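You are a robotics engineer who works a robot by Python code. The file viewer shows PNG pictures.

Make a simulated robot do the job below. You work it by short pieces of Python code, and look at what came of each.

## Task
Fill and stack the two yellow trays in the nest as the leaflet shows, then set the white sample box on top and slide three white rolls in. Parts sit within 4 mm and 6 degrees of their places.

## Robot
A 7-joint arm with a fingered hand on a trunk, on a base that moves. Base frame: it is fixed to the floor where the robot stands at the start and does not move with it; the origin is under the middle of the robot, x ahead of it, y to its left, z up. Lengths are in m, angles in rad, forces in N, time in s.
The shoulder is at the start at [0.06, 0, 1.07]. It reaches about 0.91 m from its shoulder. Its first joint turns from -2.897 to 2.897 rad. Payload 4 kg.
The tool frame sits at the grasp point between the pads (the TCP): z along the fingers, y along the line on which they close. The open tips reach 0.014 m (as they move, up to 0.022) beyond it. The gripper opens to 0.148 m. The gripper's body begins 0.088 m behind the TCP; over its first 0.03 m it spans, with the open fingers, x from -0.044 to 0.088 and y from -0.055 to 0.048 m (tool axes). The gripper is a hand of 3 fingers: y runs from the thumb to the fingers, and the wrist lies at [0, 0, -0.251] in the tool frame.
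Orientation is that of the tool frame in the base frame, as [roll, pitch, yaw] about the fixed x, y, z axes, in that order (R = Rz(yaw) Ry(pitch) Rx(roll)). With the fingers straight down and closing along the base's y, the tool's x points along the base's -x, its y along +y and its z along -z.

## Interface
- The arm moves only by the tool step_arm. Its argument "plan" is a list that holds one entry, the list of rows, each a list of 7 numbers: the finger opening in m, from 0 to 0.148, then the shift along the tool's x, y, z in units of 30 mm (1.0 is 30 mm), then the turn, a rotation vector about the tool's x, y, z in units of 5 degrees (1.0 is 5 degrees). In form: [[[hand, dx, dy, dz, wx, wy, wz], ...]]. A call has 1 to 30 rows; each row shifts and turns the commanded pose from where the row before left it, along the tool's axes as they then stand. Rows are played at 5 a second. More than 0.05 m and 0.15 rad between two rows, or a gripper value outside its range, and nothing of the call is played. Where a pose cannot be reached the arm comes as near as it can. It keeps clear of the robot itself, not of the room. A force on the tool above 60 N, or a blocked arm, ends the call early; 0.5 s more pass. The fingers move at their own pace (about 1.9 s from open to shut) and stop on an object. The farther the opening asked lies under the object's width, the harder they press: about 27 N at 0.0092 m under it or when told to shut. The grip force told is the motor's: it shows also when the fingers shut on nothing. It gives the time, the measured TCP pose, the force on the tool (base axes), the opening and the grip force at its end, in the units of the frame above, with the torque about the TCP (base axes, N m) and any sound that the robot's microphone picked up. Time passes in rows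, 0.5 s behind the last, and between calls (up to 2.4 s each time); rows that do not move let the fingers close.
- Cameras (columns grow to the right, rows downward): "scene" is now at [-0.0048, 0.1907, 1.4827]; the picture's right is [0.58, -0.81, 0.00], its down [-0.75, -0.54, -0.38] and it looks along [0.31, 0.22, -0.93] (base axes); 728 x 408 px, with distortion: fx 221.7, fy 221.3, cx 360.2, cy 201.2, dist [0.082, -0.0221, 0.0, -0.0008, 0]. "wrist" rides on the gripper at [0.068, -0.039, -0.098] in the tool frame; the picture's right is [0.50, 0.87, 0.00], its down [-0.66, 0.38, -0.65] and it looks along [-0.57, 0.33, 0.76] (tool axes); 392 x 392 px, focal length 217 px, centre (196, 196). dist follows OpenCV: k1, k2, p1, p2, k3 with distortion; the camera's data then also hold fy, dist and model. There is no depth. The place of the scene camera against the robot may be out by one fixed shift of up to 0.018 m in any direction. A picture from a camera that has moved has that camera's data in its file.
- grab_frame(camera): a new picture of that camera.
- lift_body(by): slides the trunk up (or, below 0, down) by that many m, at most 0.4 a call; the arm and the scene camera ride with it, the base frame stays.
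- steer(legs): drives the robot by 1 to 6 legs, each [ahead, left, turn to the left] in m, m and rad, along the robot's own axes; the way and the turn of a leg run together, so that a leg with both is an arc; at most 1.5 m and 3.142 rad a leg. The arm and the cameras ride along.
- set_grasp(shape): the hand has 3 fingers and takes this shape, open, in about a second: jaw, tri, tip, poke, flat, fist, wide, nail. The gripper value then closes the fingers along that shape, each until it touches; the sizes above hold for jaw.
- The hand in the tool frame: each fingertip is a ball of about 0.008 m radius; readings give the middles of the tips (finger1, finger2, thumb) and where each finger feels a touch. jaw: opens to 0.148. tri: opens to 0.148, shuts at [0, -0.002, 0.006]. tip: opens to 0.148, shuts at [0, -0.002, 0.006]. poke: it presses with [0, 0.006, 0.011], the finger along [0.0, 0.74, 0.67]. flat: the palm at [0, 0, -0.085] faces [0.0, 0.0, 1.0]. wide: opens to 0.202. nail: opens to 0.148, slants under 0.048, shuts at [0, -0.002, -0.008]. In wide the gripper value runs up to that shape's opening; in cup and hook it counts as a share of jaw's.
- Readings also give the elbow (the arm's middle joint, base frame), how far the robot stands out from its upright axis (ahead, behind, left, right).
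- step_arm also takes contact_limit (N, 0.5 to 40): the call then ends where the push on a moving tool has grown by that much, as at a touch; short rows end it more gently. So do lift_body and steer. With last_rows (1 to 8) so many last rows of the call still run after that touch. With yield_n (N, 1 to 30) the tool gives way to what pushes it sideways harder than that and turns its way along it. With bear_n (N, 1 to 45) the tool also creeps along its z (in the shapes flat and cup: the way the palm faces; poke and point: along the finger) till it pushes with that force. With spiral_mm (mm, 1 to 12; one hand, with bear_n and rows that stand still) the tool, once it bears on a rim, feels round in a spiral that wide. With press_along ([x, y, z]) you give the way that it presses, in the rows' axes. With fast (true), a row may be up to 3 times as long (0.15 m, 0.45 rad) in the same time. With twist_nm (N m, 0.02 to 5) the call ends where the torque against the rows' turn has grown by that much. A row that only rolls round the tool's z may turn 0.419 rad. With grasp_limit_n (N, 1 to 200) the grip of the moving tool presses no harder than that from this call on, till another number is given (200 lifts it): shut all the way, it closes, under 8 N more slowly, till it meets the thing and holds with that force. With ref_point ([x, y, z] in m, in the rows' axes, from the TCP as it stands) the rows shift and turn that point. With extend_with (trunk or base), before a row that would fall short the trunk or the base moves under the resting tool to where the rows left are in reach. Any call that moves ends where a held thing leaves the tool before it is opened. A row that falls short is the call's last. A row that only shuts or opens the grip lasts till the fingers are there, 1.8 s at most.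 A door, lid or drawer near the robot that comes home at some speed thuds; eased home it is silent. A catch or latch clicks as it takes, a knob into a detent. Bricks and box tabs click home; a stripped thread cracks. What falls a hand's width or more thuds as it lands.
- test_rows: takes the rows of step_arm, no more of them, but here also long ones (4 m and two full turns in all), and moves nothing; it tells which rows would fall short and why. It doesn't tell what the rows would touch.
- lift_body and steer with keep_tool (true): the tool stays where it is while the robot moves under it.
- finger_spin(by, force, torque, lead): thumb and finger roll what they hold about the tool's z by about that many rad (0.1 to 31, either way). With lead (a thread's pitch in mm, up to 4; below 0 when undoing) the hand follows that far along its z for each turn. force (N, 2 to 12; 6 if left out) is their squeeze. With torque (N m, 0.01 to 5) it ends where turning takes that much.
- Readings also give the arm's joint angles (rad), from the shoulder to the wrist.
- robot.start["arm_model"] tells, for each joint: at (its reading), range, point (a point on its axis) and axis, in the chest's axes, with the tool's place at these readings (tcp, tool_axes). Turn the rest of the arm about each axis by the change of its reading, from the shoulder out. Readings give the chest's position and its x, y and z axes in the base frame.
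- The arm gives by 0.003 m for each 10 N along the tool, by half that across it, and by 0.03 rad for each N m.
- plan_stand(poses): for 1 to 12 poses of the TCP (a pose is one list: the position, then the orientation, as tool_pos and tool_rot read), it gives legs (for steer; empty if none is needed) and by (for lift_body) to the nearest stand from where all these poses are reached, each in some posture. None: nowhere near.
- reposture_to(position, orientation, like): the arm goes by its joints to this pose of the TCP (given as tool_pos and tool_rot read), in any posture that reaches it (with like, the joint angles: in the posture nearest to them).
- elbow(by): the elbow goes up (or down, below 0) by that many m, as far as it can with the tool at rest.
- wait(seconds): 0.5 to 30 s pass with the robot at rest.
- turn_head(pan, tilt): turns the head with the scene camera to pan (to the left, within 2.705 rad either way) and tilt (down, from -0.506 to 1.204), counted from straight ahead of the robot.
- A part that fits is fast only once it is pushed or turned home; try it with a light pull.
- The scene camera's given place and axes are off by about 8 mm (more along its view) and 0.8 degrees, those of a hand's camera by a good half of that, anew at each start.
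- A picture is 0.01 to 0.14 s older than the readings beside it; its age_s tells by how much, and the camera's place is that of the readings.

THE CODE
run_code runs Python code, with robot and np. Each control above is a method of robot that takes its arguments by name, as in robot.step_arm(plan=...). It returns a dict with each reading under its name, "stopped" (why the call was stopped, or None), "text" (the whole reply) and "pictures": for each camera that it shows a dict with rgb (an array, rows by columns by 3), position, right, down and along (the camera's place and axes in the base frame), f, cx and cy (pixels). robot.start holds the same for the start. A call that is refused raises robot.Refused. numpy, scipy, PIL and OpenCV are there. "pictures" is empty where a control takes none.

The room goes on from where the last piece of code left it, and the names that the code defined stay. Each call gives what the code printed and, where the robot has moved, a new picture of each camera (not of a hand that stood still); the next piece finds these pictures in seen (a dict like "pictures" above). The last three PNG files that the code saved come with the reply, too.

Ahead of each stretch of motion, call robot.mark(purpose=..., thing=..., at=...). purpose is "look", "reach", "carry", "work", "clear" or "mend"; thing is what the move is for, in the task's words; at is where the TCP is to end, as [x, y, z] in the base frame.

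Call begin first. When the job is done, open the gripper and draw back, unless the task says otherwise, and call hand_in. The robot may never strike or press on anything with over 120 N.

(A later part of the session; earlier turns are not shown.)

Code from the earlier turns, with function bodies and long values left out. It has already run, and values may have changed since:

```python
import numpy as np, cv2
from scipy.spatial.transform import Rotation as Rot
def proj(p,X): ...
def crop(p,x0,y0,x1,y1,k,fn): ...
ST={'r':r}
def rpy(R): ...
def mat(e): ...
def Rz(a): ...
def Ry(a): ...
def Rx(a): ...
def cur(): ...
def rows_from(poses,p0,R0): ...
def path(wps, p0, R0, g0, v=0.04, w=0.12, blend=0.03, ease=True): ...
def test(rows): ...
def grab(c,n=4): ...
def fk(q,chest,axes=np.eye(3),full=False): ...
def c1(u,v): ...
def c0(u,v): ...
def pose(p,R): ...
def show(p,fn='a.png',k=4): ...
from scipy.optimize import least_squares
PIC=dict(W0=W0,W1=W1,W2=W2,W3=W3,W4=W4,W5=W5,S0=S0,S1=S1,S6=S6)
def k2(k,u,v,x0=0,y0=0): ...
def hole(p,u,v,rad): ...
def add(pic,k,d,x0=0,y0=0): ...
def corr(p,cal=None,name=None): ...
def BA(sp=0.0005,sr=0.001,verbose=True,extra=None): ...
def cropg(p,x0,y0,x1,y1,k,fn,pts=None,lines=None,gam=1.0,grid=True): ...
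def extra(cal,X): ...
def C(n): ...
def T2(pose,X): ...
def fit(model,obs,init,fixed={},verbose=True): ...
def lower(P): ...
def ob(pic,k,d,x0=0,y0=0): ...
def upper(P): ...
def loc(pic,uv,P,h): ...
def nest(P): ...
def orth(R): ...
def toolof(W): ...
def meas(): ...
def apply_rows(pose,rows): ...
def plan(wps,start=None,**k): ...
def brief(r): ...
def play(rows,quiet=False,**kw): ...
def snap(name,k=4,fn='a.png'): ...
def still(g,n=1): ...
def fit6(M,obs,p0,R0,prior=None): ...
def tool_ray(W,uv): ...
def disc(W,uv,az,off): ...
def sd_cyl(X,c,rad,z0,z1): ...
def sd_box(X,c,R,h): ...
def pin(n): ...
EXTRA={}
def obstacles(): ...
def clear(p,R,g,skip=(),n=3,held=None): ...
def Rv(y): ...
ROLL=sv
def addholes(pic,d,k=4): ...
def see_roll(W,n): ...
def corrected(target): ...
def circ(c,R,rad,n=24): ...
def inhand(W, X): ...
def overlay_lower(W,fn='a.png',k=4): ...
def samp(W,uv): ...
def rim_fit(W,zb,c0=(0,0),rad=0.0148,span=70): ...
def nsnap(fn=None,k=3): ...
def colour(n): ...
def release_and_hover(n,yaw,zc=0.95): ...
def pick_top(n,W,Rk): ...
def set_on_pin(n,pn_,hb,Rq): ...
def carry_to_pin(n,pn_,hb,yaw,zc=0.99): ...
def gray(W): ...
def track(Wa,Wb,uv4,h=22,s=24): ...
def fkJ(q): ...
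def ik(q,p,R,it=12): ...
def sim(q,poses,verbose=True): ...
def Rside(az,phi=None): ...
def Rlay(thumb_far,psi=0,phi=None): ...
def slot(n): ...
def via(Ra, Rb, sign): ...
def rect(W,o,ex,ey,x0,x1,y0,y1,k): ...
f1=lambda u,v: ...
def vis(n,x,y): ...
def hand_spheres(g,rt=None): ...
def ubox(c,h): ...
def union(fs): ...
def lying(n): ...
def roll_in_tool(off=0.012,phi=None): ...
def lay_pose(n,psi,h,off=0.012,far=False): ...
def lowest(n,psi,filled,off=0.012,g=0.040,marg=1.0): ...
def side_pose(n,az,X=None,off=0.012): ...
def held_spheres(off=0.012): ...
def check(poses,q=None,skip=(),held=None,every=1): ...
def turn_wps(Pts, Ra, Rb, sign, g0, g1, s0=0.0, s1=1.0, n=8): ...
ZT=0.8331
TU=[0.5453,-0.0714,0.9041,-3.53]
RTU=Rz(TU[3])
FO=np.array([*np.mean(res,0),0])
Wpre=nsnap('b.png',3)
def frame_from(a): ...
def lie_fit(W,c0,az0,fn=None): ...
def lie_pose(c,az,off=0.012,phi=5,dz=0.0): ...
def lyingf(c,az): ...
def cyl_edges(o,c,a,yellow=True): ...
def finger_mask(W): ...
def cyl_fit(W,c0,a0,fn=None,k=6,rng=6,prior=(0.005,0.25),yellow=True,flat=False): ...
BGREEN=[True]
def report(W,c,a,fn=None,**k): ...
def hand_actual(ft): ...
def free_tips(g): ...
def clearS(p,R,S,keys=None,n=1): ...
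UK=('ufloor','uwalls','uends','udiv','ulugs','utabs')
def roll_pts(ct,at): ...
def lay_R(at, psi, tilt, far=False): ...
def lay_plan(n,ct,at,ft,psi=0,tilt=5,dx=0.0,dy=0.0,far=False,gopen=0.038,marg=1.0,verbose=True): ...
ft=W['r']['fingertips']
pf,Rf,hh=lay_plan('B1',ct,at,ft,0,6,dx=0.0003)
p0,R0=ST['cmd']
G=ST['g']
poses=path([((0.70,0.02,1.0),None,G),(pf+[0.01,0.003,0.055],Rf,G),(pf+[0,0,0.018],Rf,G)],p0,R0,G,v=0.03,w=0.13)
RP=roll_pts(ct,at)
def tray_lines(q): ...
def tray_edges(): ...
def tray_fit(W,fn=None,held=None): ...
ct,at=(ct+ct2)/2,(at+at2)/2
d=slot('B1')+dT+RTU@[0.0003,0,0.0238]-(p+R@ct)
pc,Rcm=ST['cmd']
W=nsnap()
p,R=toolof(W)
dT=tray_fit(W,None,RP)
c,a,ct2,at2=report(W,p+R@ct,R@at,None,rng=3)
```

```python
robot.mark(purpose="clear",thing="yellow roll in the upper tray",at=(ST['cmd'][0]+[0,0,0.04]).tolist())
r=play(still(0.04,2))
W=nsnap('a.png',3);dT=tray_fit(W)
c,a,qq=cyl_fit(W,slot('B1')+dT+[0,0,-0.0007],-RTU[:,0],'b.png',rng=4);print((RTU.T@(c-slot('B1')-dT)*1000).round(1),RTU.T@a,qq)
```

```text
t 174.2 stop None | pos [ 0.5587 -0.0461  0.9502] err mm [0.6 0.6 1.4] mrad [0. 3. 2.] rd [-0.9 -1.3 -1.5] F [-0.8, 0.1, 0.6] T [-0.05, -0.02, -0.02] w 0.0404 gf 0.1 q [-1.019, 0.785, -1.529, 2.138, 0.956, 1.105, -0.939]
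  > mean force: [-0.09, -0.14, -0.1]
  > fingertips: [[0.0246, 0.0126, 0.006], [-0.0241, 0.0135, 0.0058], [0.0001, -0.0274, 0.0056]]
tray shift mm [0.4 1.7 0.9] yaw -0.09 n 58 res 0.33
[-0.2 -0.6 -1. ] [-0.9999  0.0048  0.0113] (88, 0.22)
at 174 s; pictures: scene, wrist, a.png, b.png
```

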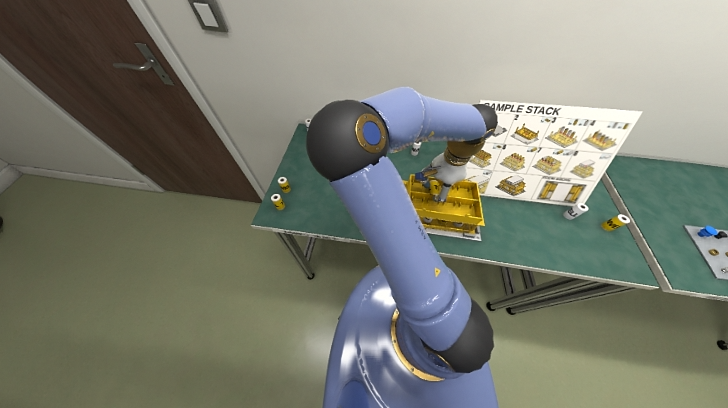

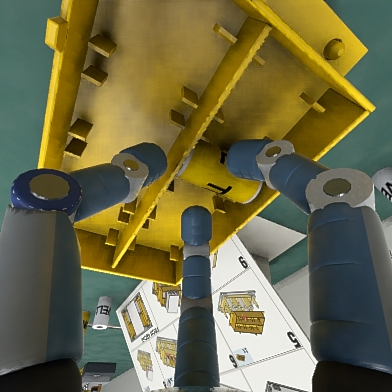

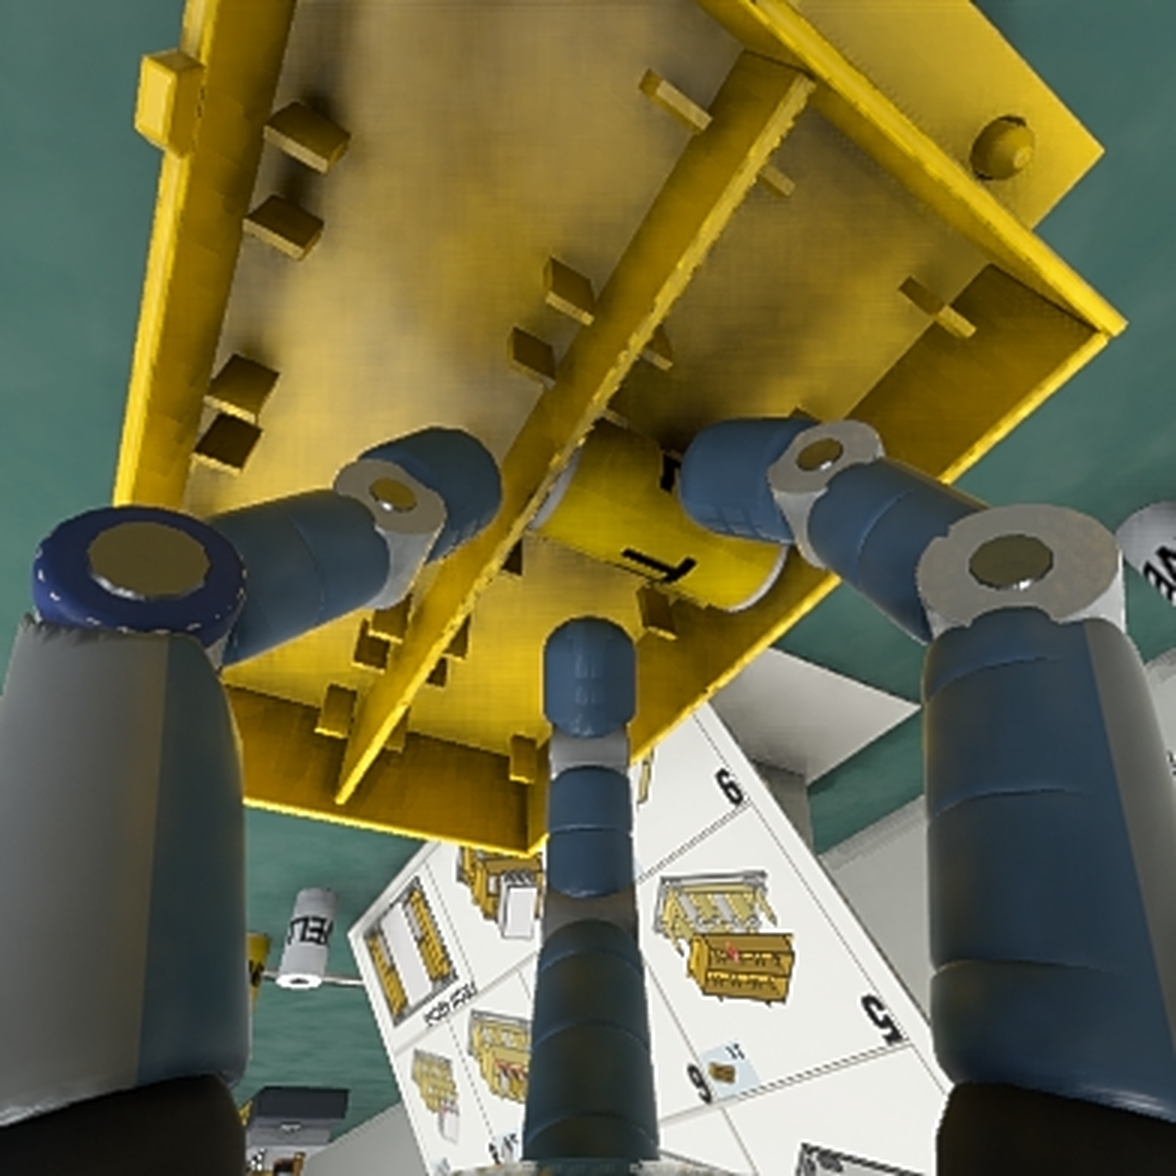

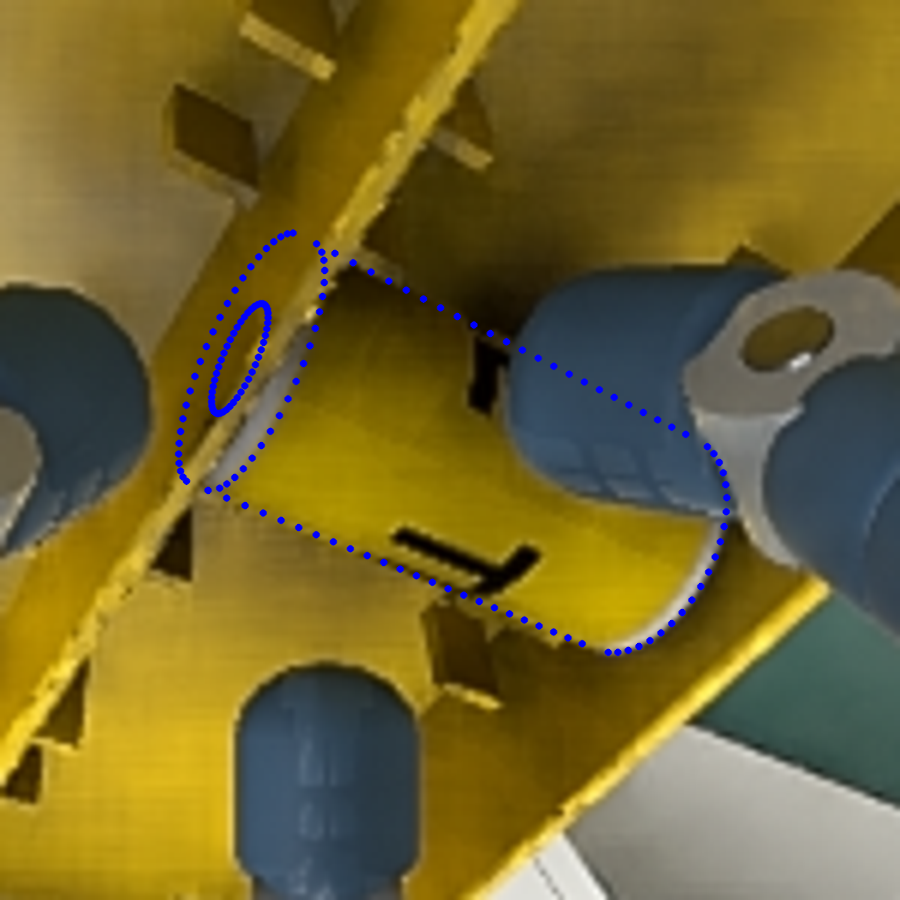

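```python
EXTRA['LB1']=lying('B1')
import inspect
def cyl_fit(W,c0,a0,fn=None,k=6,rng=6,prior=(0.005,0.25),yellow=True,flat=False):
    q=corr(W);o=q['position'];c0=np.array(c0,float);a0=np.array(a0,float)/np.linalg.norm(a0);c=c0.copy();a=a0.copy();fm=finger_mask(W)
    for it,rg in enumerate((rng,rng,max(rng*0.6,2),min(rng,3),2,1.5)):
        P,N,T,TG=cyl_edges(o,c,a,yellow);uv=proj(q,P);t2=proj(q,P+TG*0.0005)-uv;n2=np.stack([-t2[:,1],t2[:,0]],1);n2/=np.linalg.norm(n2,axis=1,keepdims=True)+1e-12
        n2*=np.sign(((proj(q,P+N*0.0005)-uv)*n2).sum(1))[:,None]
        ts=np.arange(-rg,rg+0.01,0.2);S=uv[:,None]+ts[None,:,None]*n2[:,None]
        A,B=samp(W,S-0.7*n2[:,None]),samp(W,S+0.7*n2[:,None]);G=np.linalg.norm(A-B,axis=2)
        yl=lambda I:(I[...,0]-I[...,2])/(I.sum(-1)+30)*300
        gr=lambda I:(I[...,1]-I[...,0])/(I.sum(-1)+30)*600
        G=np.where((T==1)[:,None],yl(A)-yl(B),G);G=np.where((T==2)[:,None],(B-A).sum(2)*0.58,G)
        if BGREEN[0]: G=np.where((T==0)[:,None],np.maximum(gr(B)-gr(A),0)+0.15*G,G)
        elif not yellow: G=np.where((T==0)[:,None],np.maximum(yl(B)-yl(A),0)+np.maximum(gr(B)-gr(A),0)+0.15*G,G)
        G=G*np.exp(-(ts/rg)**2*0.7)
        blue=(A[...,2]>A[...,0]*1.35+8)&(A[...,2]>A[...,1]*1.08)|(B[...,2]>B[...,0]*1.35+8)&(B[...,2]>B[...,1]*1.08)
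        G[blue]=0;j=G.argmax(1);ui=np.clip(uv.round().astype(int),0,391)
        ok=(G.max(1)>10)&(blue.mean(1)<0.5)&(fm[ui[:,1],ui[:,0]]==0);tg=uv+ts[j][:,None]*n2
        F=frame_from(a);Pl=(P-c)@F;c1,a1=c.copy(),a.copy();wt=np.where(T==2,0.5,1)[ok];n_ok=int(ok.sum())
        def f(x):
            Rr=Rot.from_rotvec(F[:,0]*x[3]+F[:,1]*x[4]).as_matrix()
            e=((proj(q,Pl@(Rr@F).T+c1+x[:3])-tg)*n2).sum(1)[ok]*wt
            ex=np.array([(Rr@a1)[2]/0.004,(c1[2]+x[2]-c0[2])/0.0003])*flat
            return np.concatenate([e,np.tile(np.concatenate([(c1+x[:3]-c0)/prior[0],(Rr@a1-a0)/prior[1],ex])/10,100)])
        x=least_squares(f,np.zeros(5),loss='cauchy',f_scale=0.7,x_scale=[.001]*3+[.03]*2).x
        c=c1+x[:3];a=Rot.from_rotvec(F[:,0]*x[3]+F[:,1]*x[4]).as_matrix()@a1
    res=f(x)[:n_ok]
    if fn:
        P=cyl_edges(o,c,a,yellow)[0];u0=proj(q,c)[0];x0=int(np.clip(u0[0]-75,0,242));y0=int(np.clip(u0[1]-75,0,242))
        cropg(W,x0,y0,x0+150,y0+150,k,fn,pts=proj(q,P))
    return c,a,(n_ok,round(float(np.median(np.abs(res))),2))
BGREEN[0]=True
for Wx in (PIC['W43'],Wpre): print(cyl_fit(Wx,[0.7599,0.0636,ZT+0.0283],[0,0,1.],prior=(0.0012,0.002)))
PHI=9;OFF=0.002
def go_side(n,az,mids,sign,g0,back=0.04,s1=1.0,s0=0.0,lift=0.04,run=True,v=0.04):
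    p0,R0=ST['cmd'];pg,Rs=side_pose(n,az,off=OFF);pa=pg-Rs[:,2]*back+[0,0,0.004];u0=p0+[0,0,lift]
    wps=[(u0,R0,g0)]+turn_wps([u0]+list(mids)+[pa-Rs[:,2]*0.012+[0,0,0.022]],R0,Rs,sign,g0,0.056,s0=s0,s1=s1)+[(pa,Rs,0.056)]
    poses=path(wps,p0,R0,g0,v=v,w=0.14)
    q=check(poses+path([(pg,Rs,0.054)],pa,Rs,0.056,v=0.01))
    rows=rows_from(poses,p0,R0);print(len(rows),robot.test_rows(plan=[rows_from(poses[::2]+poses[-1:] if len(rows)>30 else poses,p0,R0)])['text'].split('\n')[0])
    return rows,pg,Rs
rows,pg,Rs=go_side('y1',-14,[(0.62,0.03,1.02),(0.73,0.13,0.98)],-1,0.04)
```

```text
(array([0.7593, 0.0642, 0.8609]), array([-0.0004,  0.0004,  1.    ]), (132, 0.15))
(array([0.7603, 0.0653, 0.8596]), array([-0.0011,  0.0003,  1.    ]), (139, 0.15))
hand mm [(18.6, 'udiv'), (40.7, 'udiv'), (48.2, 'uends'), (49.9, 'ulugs'), (52.4, 'ulugs'), (55.0, 'uends'), (65.9, 'uends'), (70.7, 'uends'), (66.0, 'uends'), (68.1, 'uends'), (59.3, 'uends'), (58.2, 'uends'), (30.7, 'box'), (16.1, 'box'), (12.9, 'box'), (8.1, 'y1'), (6.3, 'y1')] min (6.3, 'y1', 32) | arm (0.023, 'table') ik 0.0 q [-1.27  1.66 -1.21  1.75  0.7  -0.32 -2.18] margin 0.36
27 every row is in reach
at 174 s; pictures: scene, wrist
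```

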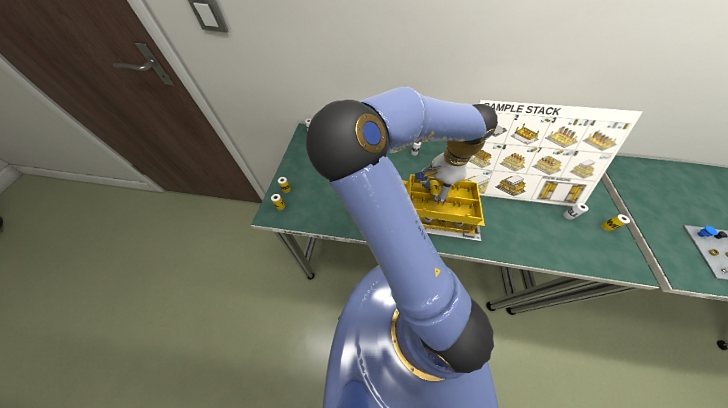

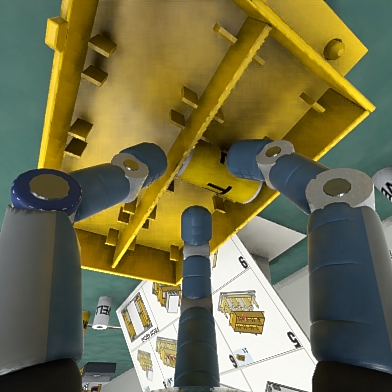

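```python
rows,pg,Rs=go_side('y1',-10,[(0.62,0.03,1.02),(0.73,0.12,0.98)],-1,0.04)
robot.mark(purpose="reach",thing="yellow roll for the upper tray",at=pg.tolist())
r=play(rows);print(r['elbow'])
def see_side(n,fn=None):
    W=nsnap();BGREEN[0]=True
    c,a,qq=cyl_fit(W,[*ROLL[n],ZT+0.0283],[0,0,1.],fn,prior=(0.0012,0.002),yellow=n[0]=='y');print(n,'seen - map mm',((c-[*ROLL[n],ZT+0.0283])*1000).round(1),qq)
    return W,c
W,c=see_side('y1','a.png')
```

```text
hand mm [(18.8, 'udiv'), (40.6, 'udiv'), (48.4, 'uends'), (49.4, 'ulugs'), (51.6, 'ulugs'), (54.9, 'uends'), (65.6, 'uends'), (65.8, 'uends'), (59.0, 'uends'), (58.5, 'uends'), (49.0, 'uends'), (49.7, 'uends'), (35.9, 'box'), (22.6, 'box'), (17.6, 'y1'), (8.1, 'y1'), (6.3, 'y1')] min (6.3, 'y1', 32) | arm (0.023, 'table') ik 0.0 q [-1.2   1.53 -1.09  1.79  0.66 -0.51 -2.3 ] margin 0.33
27 every row is in reach
t 180.0 stop None | pos [0.795  0.1351 0.8886] err mm [-1.   1.4  1.5] mrad [1. 2. 2.] rd [-0.1 -0.7 -2. ] F [-0.2, 0.5, 0.3] T [0.0, 0.01, -0.01] w 0.0557 gf 0.1 q [-1.152, 1.278, -0.864, 1.934, 0.752, -0.724, -2.613]
  > fingertips: [[0.031, 0.0176, 0.0061], [-0.0309, 0.0179, 0.0052], [0.0002, -0.0356, 0.0059]]
[0.3384, 0.2875, 1.1477]
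y1 seen - map mm [-1.2  0.9 -1.3] (140, 0.15)
at 180 s; pictures: scene, wrist, a.png
```

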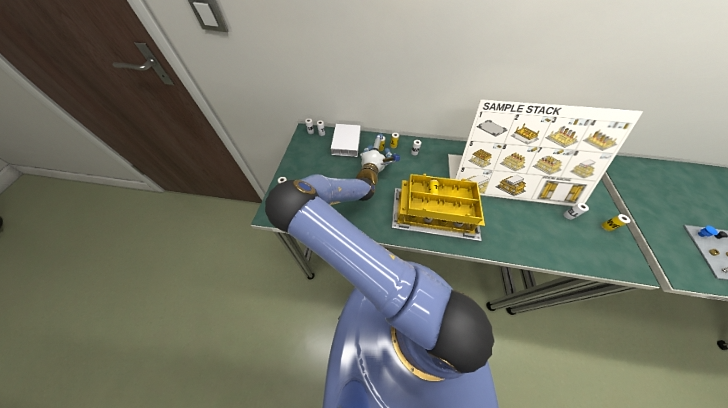

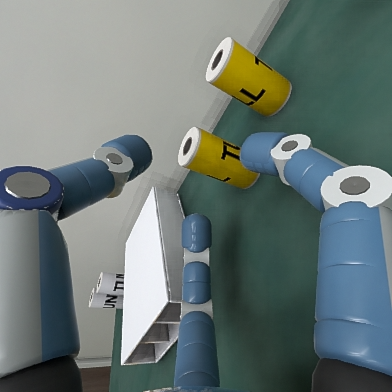

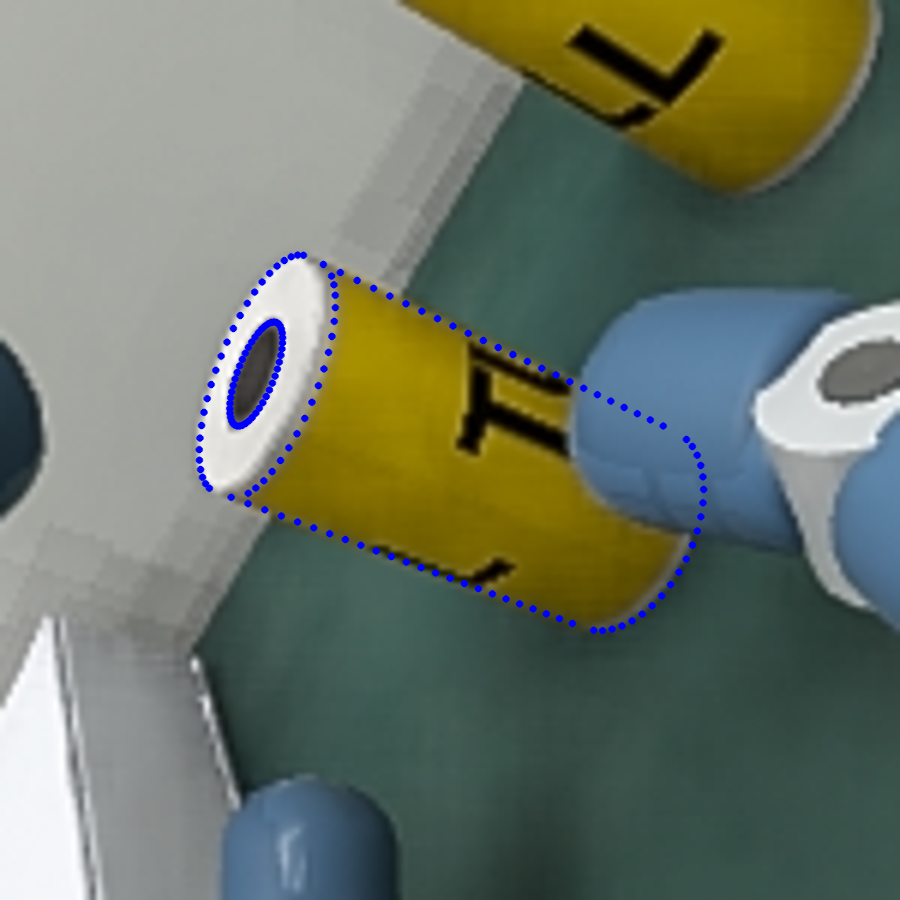

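```python
def enter_side(n,W,c,Rs,deep=0.001):
    cc,aa=roll_in_tool(OFF);p,R=toolof(W)
    d=(c-Rs@cc+Rs[:,2]*deep)-p;t=ST['cmd'][0]+d
    r=play(plan([(t-Rs[:,2]*0.018,Rs,0.054),(t,Rs,0.052)],v=0.011,blend=0.006))
    W=nsnap();c,a,ct,at=report(W,[*ROLL[n],ZT+0.0283],[0,0,1.],prior=(0.0012,0.002),yellow=n[0]=='y')
    s_=(0.0115-(ct-FO)[1])/at[1];e=ct+at*s_-FO-[0,0.0115,0.0055];return W,c,a,e
W,c,a,e=enter_side('y1',W,c,Rs);print(e*1000)
if abs(e[0])<0.003 and -0.0035<e[2]<0.001:
    r=play(still(0.0,2),grasp_limit_n=14)
    W=nsnap('b.png',3);c,a,ct,at=report(W,c,a,'a.png')
```

```text
t 181.6 stop None | pos [0.8359 0.1283 0.8737] err mm [ 0.3  2.  -0.1] mrad [3. 2. 3.] rd [-2.2 -2.3 -0.1] F [0.9, -0.5, 0.8] T [0.01, 0.02, 0.0] w 0.0527 gf 0.0 q [-1.061, 1.342, -0.871, 1.789, 0.742, -0.679, -2.618]
  > fingertips: [[0.0299, 0.0169, 0.0062], [-0.029, 0.0169, 0.006], [0.0003, -0.0341, 0.0059]]
roll [0.8387 0.1283 0.8584] [-0.001  -0.0006  1.    ] (133, 0.25) | tool c [-0.5 14.7  5.2] a [-0.002 -0.987 -0.16 ] axis at pinch [ 0.6 11.5  4.8] off 2.3
[ 0.5987  0.     -0.6778]
t 183.5 stop None | pos [0.835  0.1275 0.877 ] err mm [-0.6  1.2  3.2] mrad [ 4. -2.  4.] rd [-1.7 -1.8 -2.5] F [-2.0, 0.0, 4.5] T [-0.06, 0.0, -0.03] w 0.0278 gf 14.1 q [-1.061, 1.34, -0.873, 1.791, 0.742, -0.681, -2.618]
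  > mean force: [-0.11, -0.11, 1.08]
  > fingertips: [[0.0191, 0.0058, 0.0048], [-0.0203, 0.0064, 0.004], [0.0001, -0.0165, 0.004]]
  > touch: [[0.0137, 0.0057, 0.0054], [-0.0148, 0.0076, 0.0055], [0.0015, -0.013, 0.0049]]
roll [0.838  0.1283 0.861 ] [ 0.0104 -0.0455  0.9989] (56, 0.12) | tool c [-1.3 15.3  5.2] a [ 0.038 -0.99  -0.137] axis at pinch [-0.1 11.5  4.8] off 3.0
at 184 s; pictures: scene, wrist, b.png, a.png
```

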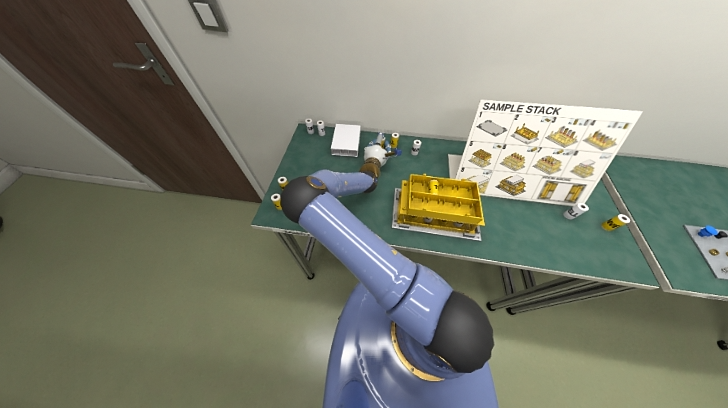

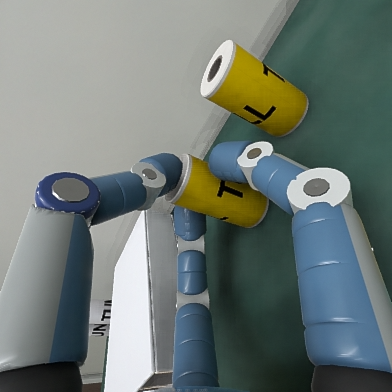

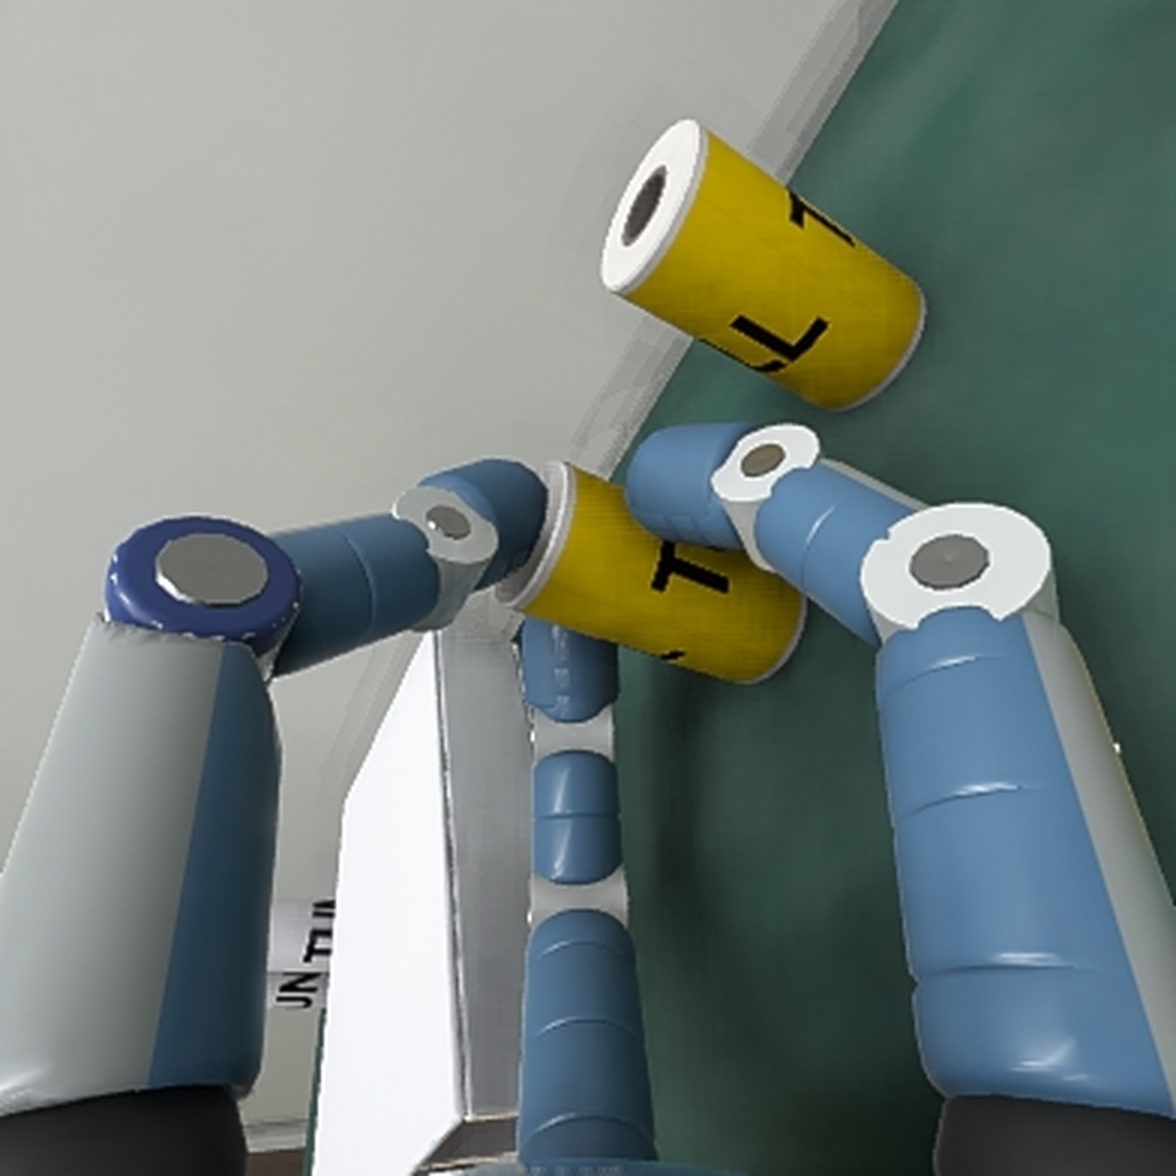

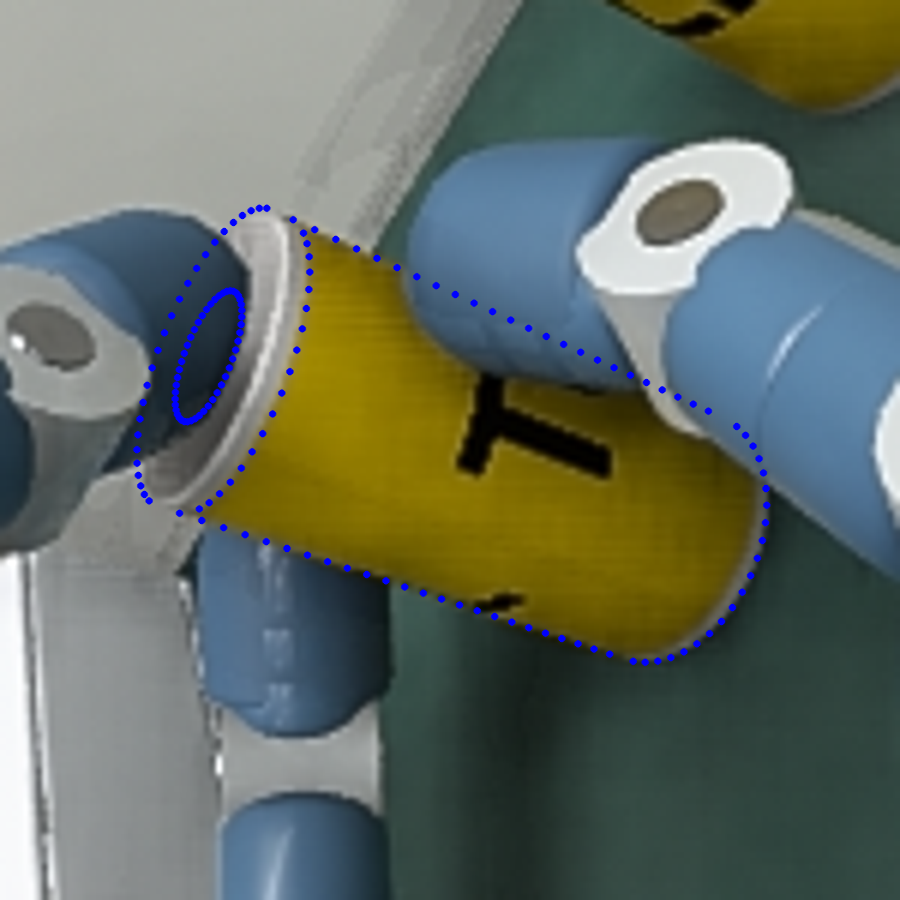

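```python
import inspect
S=robot.grab_frame(camera='scene')['pictures']['scene']
from PIL import Image
Image.fromarray(S['rgb']).resize((1456,816),Image.LANCZOS).save('s.png')
W=nsnap('w.png')
print(ct,at)
ft=W['r']['fingertips'] if 'r' in W else None
print(ft)
```

```text
[-0.0013  0.0153  0.0052] [ 0.0384 -0.9898 -0.1371]
[[0.0191, 0.0058, 0.0048], [-0.0203, 0.0064, 0.004], [0.0001, -0.0165, 0.004]]
at 184 s; pictures: s.png, w.png
```

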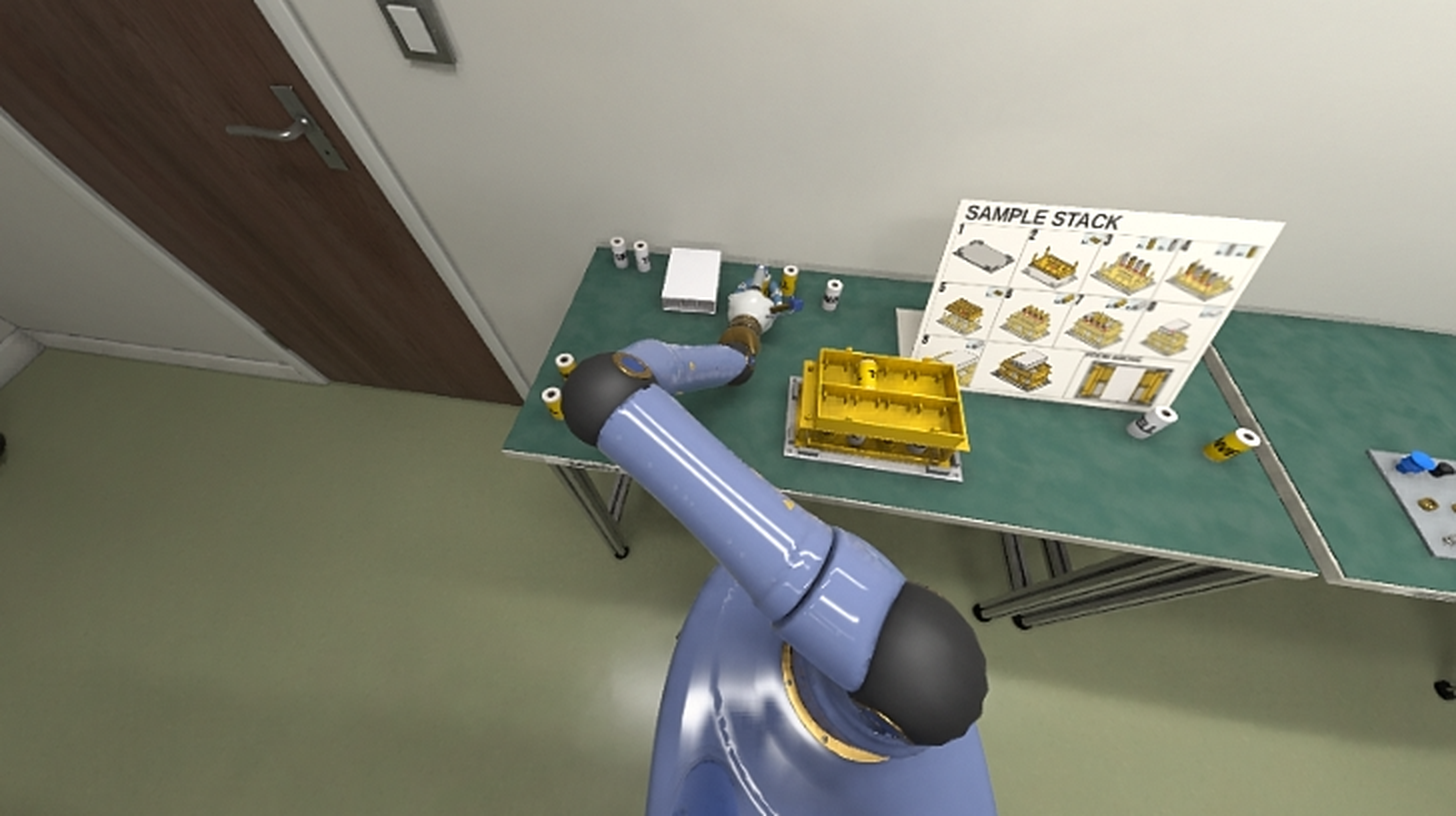

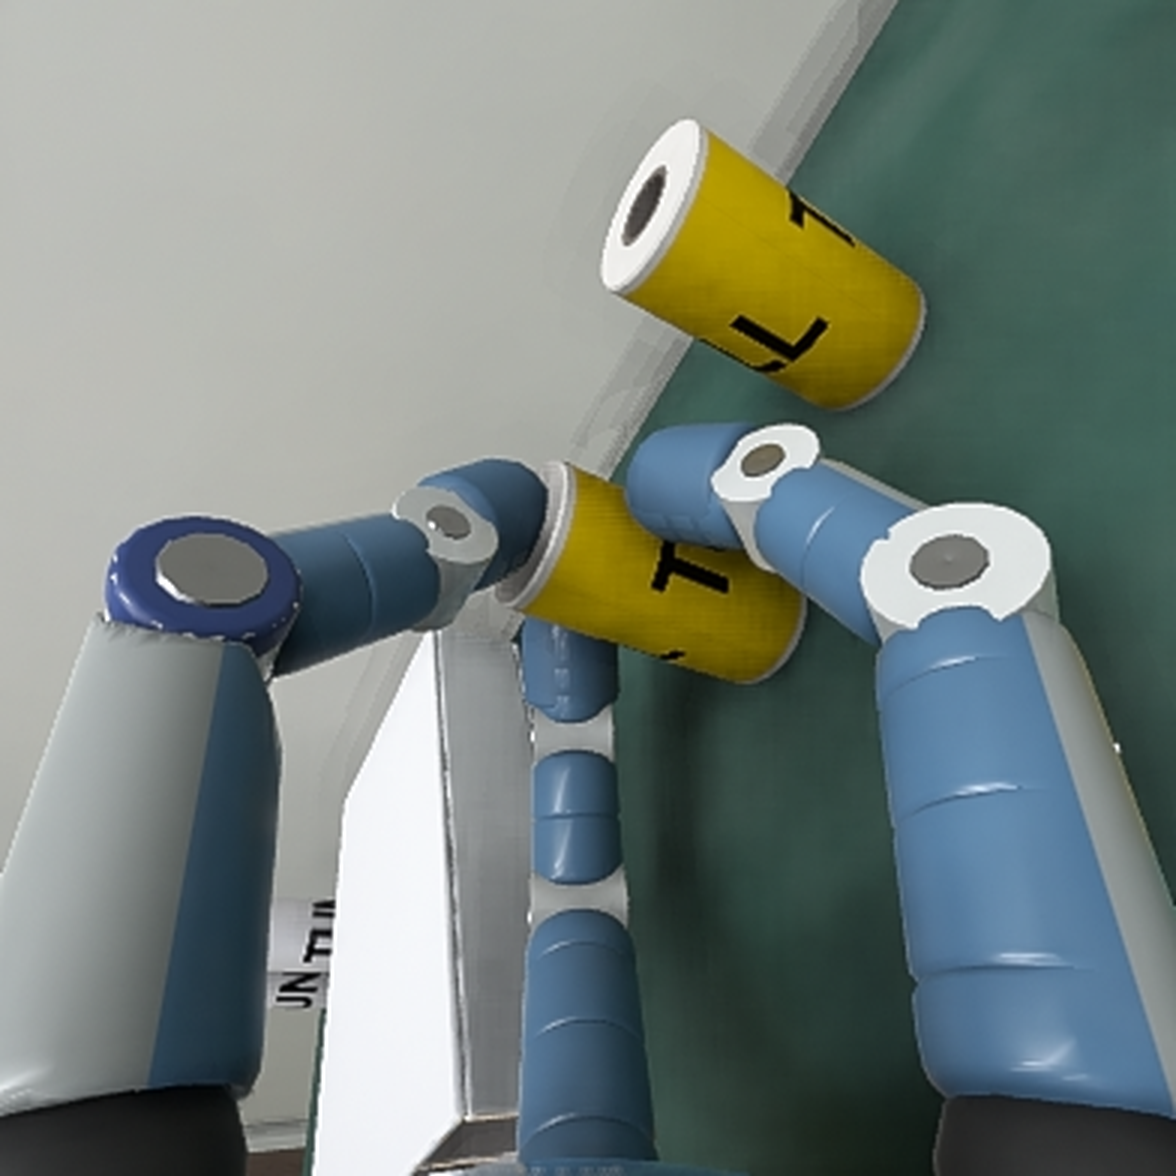

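```python
ROLL.pop('y1',None)
print(UK)
for n in ('B0','B2','B3'):
    for psi in (-20,-10,0,10,20):
        for dy in ((-0.002,) if n=='B0' else (0.002,) if n=='B3' else (0.0,)):
            pf,Rf,h=lay_plan(n,ct,at,ft,psi,tilt=6,dx=0.0003,dy=dy)
```

```text
('ufloor', 'uwalls', 'uends', 'udiv', 'ulugs', 'utabs')
B0 psi -20 tilt 6 drop 35.0 (1.0, 'uends') roll gaps [(3.2, 'ulugs'), (3.8, 'uwalls'), (8.4, 'udiv')]
B0 psi -10 tilt 6 drop 32.0 (1.2, 'uends') roll gaps [(2.9, 'ulugs'), (3.5, 'uwalls'), (5.5, 'udiv')]
B0 psi 0 tilt 6 drop 28.5 (1.2, 'uends') roll gaps [(2.5, 'udiv'), (2.5, 'ulugs'), (3.1, 'uwalls')]
B0 psi 10 tilt 6 drop 25.5 (1.3, 'udiv') roll gaps [(1.8, 'udiv'), (2.2, 'ulugs'), (2.9, 'uwalls')]
B0 psi 20 tilt 6 drop 25.5 (1.3, 'udiv') roll gaps [(1.8, 'udiv'), (2.2, 'ulugs'), (2.9, 'uwalls')]
B2 psi -20 tilt 6 drop 24.5 (1.1, 'udiv') roll gaps [(1.8, 'udiv'), (2.7, 'uwalls'), (14.5, 'utabs')]
B2 psi -10 tilt 6 drop 25.0 (1.2, 'udiv') roll gaps [(1.8, 'udiv'), (2.7, 'uwalls'), (14.9, 'utabs')]
B2 psi 0 tilt 6 drop 25.5 (1.4, 'udiv') roll gaps [(1.8, 'udiv'), (2.9, 'uwalls'), (15.4, 'utabs')]
B2 psi 10 tilt 6 drop 25.5 (1.3, 'udiv') roll gaps [(1.8, 'udiv'), (2.9, 'uwalls'), (15.4, 'utabs')]
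B2 psi 20 tilt 6 drop 25.5 (1.3, 'udiv') roll gaps [(1.8, 'udiv'), (2.9, 'uwalls'), (15.4, 'utabs')]
B3 psi -20 tilt 6 drop 24.5 (1.1, 'udiv') roll gaps [(1.8, 'udiv'), (2.0, 'ulugs'), (2.7, 'uwalls')]
B3 psi -10 tilt 6 drop 25.0 (1.2, 'udiv') roll gaps [(1.8, 'udiv'), (2.1, 'ulugs'), (2.7, 'uwalls')]
B3 psi 0 tilt 6 drop 28.0 (1.2, 'uends') roll gaps [(2.2, 'udiv'), (2.5, 'ulugs'), (3.1, 'uwalls')]
B3 psi 10 tilt 6 drop 31.5 (1.2, 'uends') roll gaps [(2.8, 'ulugs'), (3.4, 'uwalls'), (5.1, 'udiv')]
B3 psi 20 tilt 6 drop 34.5 (1.0, 'uends') roll gaps [(3.1, 'ulugs'), (3.8, 'uwalls'), (8.0, 'udiv')]
at 184 s; pictures: none, as the robot has not moved
```

```python
pf,Rf,h=lay_plan('B0',ct,at,ft,10,tilt=6,dx=0.0003,dy=-0.002)
print(pf,Rf)
p0,R0=ST['cmd']
u0=p0+[0,0,0.035]
RP=roll_pts(ct,at)
def carry_rows(pf,Rf,mids,sign,lift=0.035,hov=0.018,v=0.04,s0=0.0,s1=1.0,up=0.03,first=None):
    p0,R0=ST['cmd'];u0=p0+[0,0,lift] if first is None else np.array(first)
    ph=pf+[0,0,hov]
    wps=[(u0,R0,0.0)]+turn_wps([u0]+list(mids)+[ph+[0,0,up]],R0,Rf,sign,0.0,0.0,s0=s0,s1=s1)+[(ph,Rf,0.0)]
    poses=path(wps,p0,R0,0.0,v=v,w=0.14)
    check([(p,R,0.028) for p,R,g in poses[1:]],held=roll_pts(ct,at))
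    rows=rows_from(poses,p0,R0);print(len(rows),robot.test_rows(plan=[rows_from(poses[::2]+poses[-1:] if len(rows)>30 else poses,p0,R0)])['text'].split('\n')[0])
    return rows,ph
print(via(R0,Rf,1)[1:])
rows,ph=carry_rows(pf,Rf,[(0.76,0.11,0.975),(0.66,0.05,1.01)],1)
```

```text
B0 psi 10 tilt 6 drop 25.5 (1.3, 'udiv') roll gaps [(1.8, 'udiv'), (2.2, 'ulugs'), (2.9, 'uwalls')]
[ 0.5667 -0.0025  0.9514] [[ 0.0401  0.9982  0.0449]
 [ 0.9844 -0.0471  0.1696]
 [ 0.1714  0.0374 -0.9845]]
(np.float64(181.06813433831343), np.float64(80.29460732186493))
hand mm [(26.6, 'y2'), (47.1, 'y2'), (59.1, 'uends'), (49.3, 'uends'), (47.2, 'uends'), (53.6, 'uends'), (65.8, 'uends'), (73.4, 'uends'), (58.3, 'uends'), (45.5, 'uends'), (43.8, 'uends'), (40.4, 'ulugs'), (29.6, 'ulugs'), (4.0, 'ulugs')] min (4.0, 'ulugs', 26) | arm (0.068, 'table') ik 0.0 q [-0.87  0.43 -1.19  2.05  0.68  1.04 -0.63] margin 0.44
28 every row is in reach
at 184 s; pictures: scene, wrist
```

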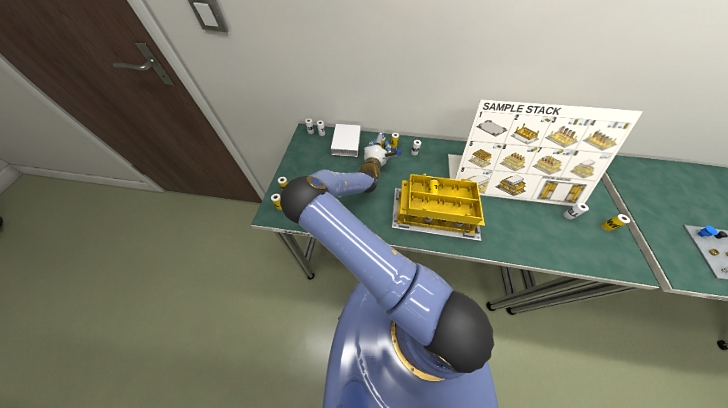

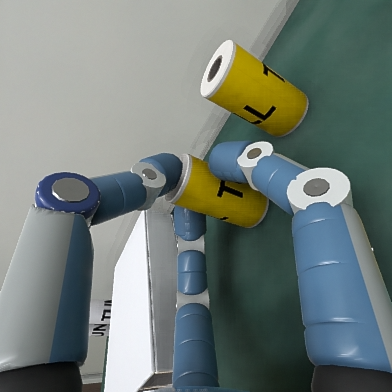

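```python
rows,ph=carry_rows(pf,Rf,[(0.76,0.11,0.975),(0.66,0.05,1.01)],1,hov=0.022)
robot.mark(purpose='carry',thing='yellow roll to the upper tray, back row',at=[float(x) for x in pf])
r=play(rows)
def hover_look(n,ct,at,h,dy,dx=0.0003,yellow=True,fn='a.png'):
    W=nsnap();BGREEN[0]=False;p,R=toolof(W)
    c,a,ct,at=report(W,p+R@ct,R@at,fn,rng=3,yellow=yellow)
    dT=tray_fit(W,'b.png',roll_pts(ct,at))
    d=slot(n)+dT+RTU@[dx,dy,h]-(p+R@ct)
    print('move mm',(d*1000).round(1),'axis in tray',(RTU.T@R@at).round(3),'tips',W['r']['fingertips'])
    return W,ct,at,dT,d
W,ct2,at2,dT,d=hover_look('B0',ct,at,h,-0.002)
```

```text
hand mm [(26.6, 'y2'), (47.1, 'y2'), (59.1, 'uends'), (49.3, 'uends'), (47.2, 'uends'), (53.6, 'uends'), (65.8, 'uends'), (73.5, 'uends'), (58.4, 'uends'), (46.4, 'uends'), (45.6, 'uends'), (43.3, 'ulugs'), (33.4, 'ulugs'), (4.9, 'ulugs')] min (4.9, 'ulugs', 26) | arm (0.068, 'table') ik 0.0 q [-0.88  0.42 -1.2   2.05  0.67  1.05 -0.62] margin 0.44
28 every row is in reach
t 189.6 stop None | pos [ 0.5658 -0.0018  0.9731] err mm [-0.8  0.7 -0.3] mrad [8. 1. 4.] rd [-0.1 -1.8 -0.1] F [0.1, -0.4, -0.2] T [0.02, -0.03, 0.0] w 0.0242 gf 13.5 q [-0.899, 0.473, -1.253, 2.046, 0.728, 1.084, -0.682]
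  > fingertips: [[0.0148, 0.0034, 0.0038], [-0.0173, 0.0055, 0.0027], [-0.0008, -0.0094, 0.0008]]
  > touch: [[0.0122, 0.0035, 0.0042], [-0.015, 0.0061, 0.0041], [0.0045, -0.005, 0.0022]]
roll [ 0.5808 -0.0018  0.9704] [-0.99   -0.1406  0.0069] (27, 0.12) | tool c [ 0.1 14.9  3.3] a [-0.173 -0.982 -0.074] axis at pinch [ 0.7 11.5  3.1] off 2.5
tray shift mm [-0.7  2.1 -0.5] yaw -0.14 n 78 res 0.18
move mm [  0.6   0.3 -24.3] axis in tray [-0.98  -0.201  0.007] tips [[0.0148, 0.0034, 0.0038], [-0.0173, 0.0055, 0.0027], [-0.0008, -0.0094, 0.0008]]
at 190 s; pictures: scene, wrist, a.png, b.png
```

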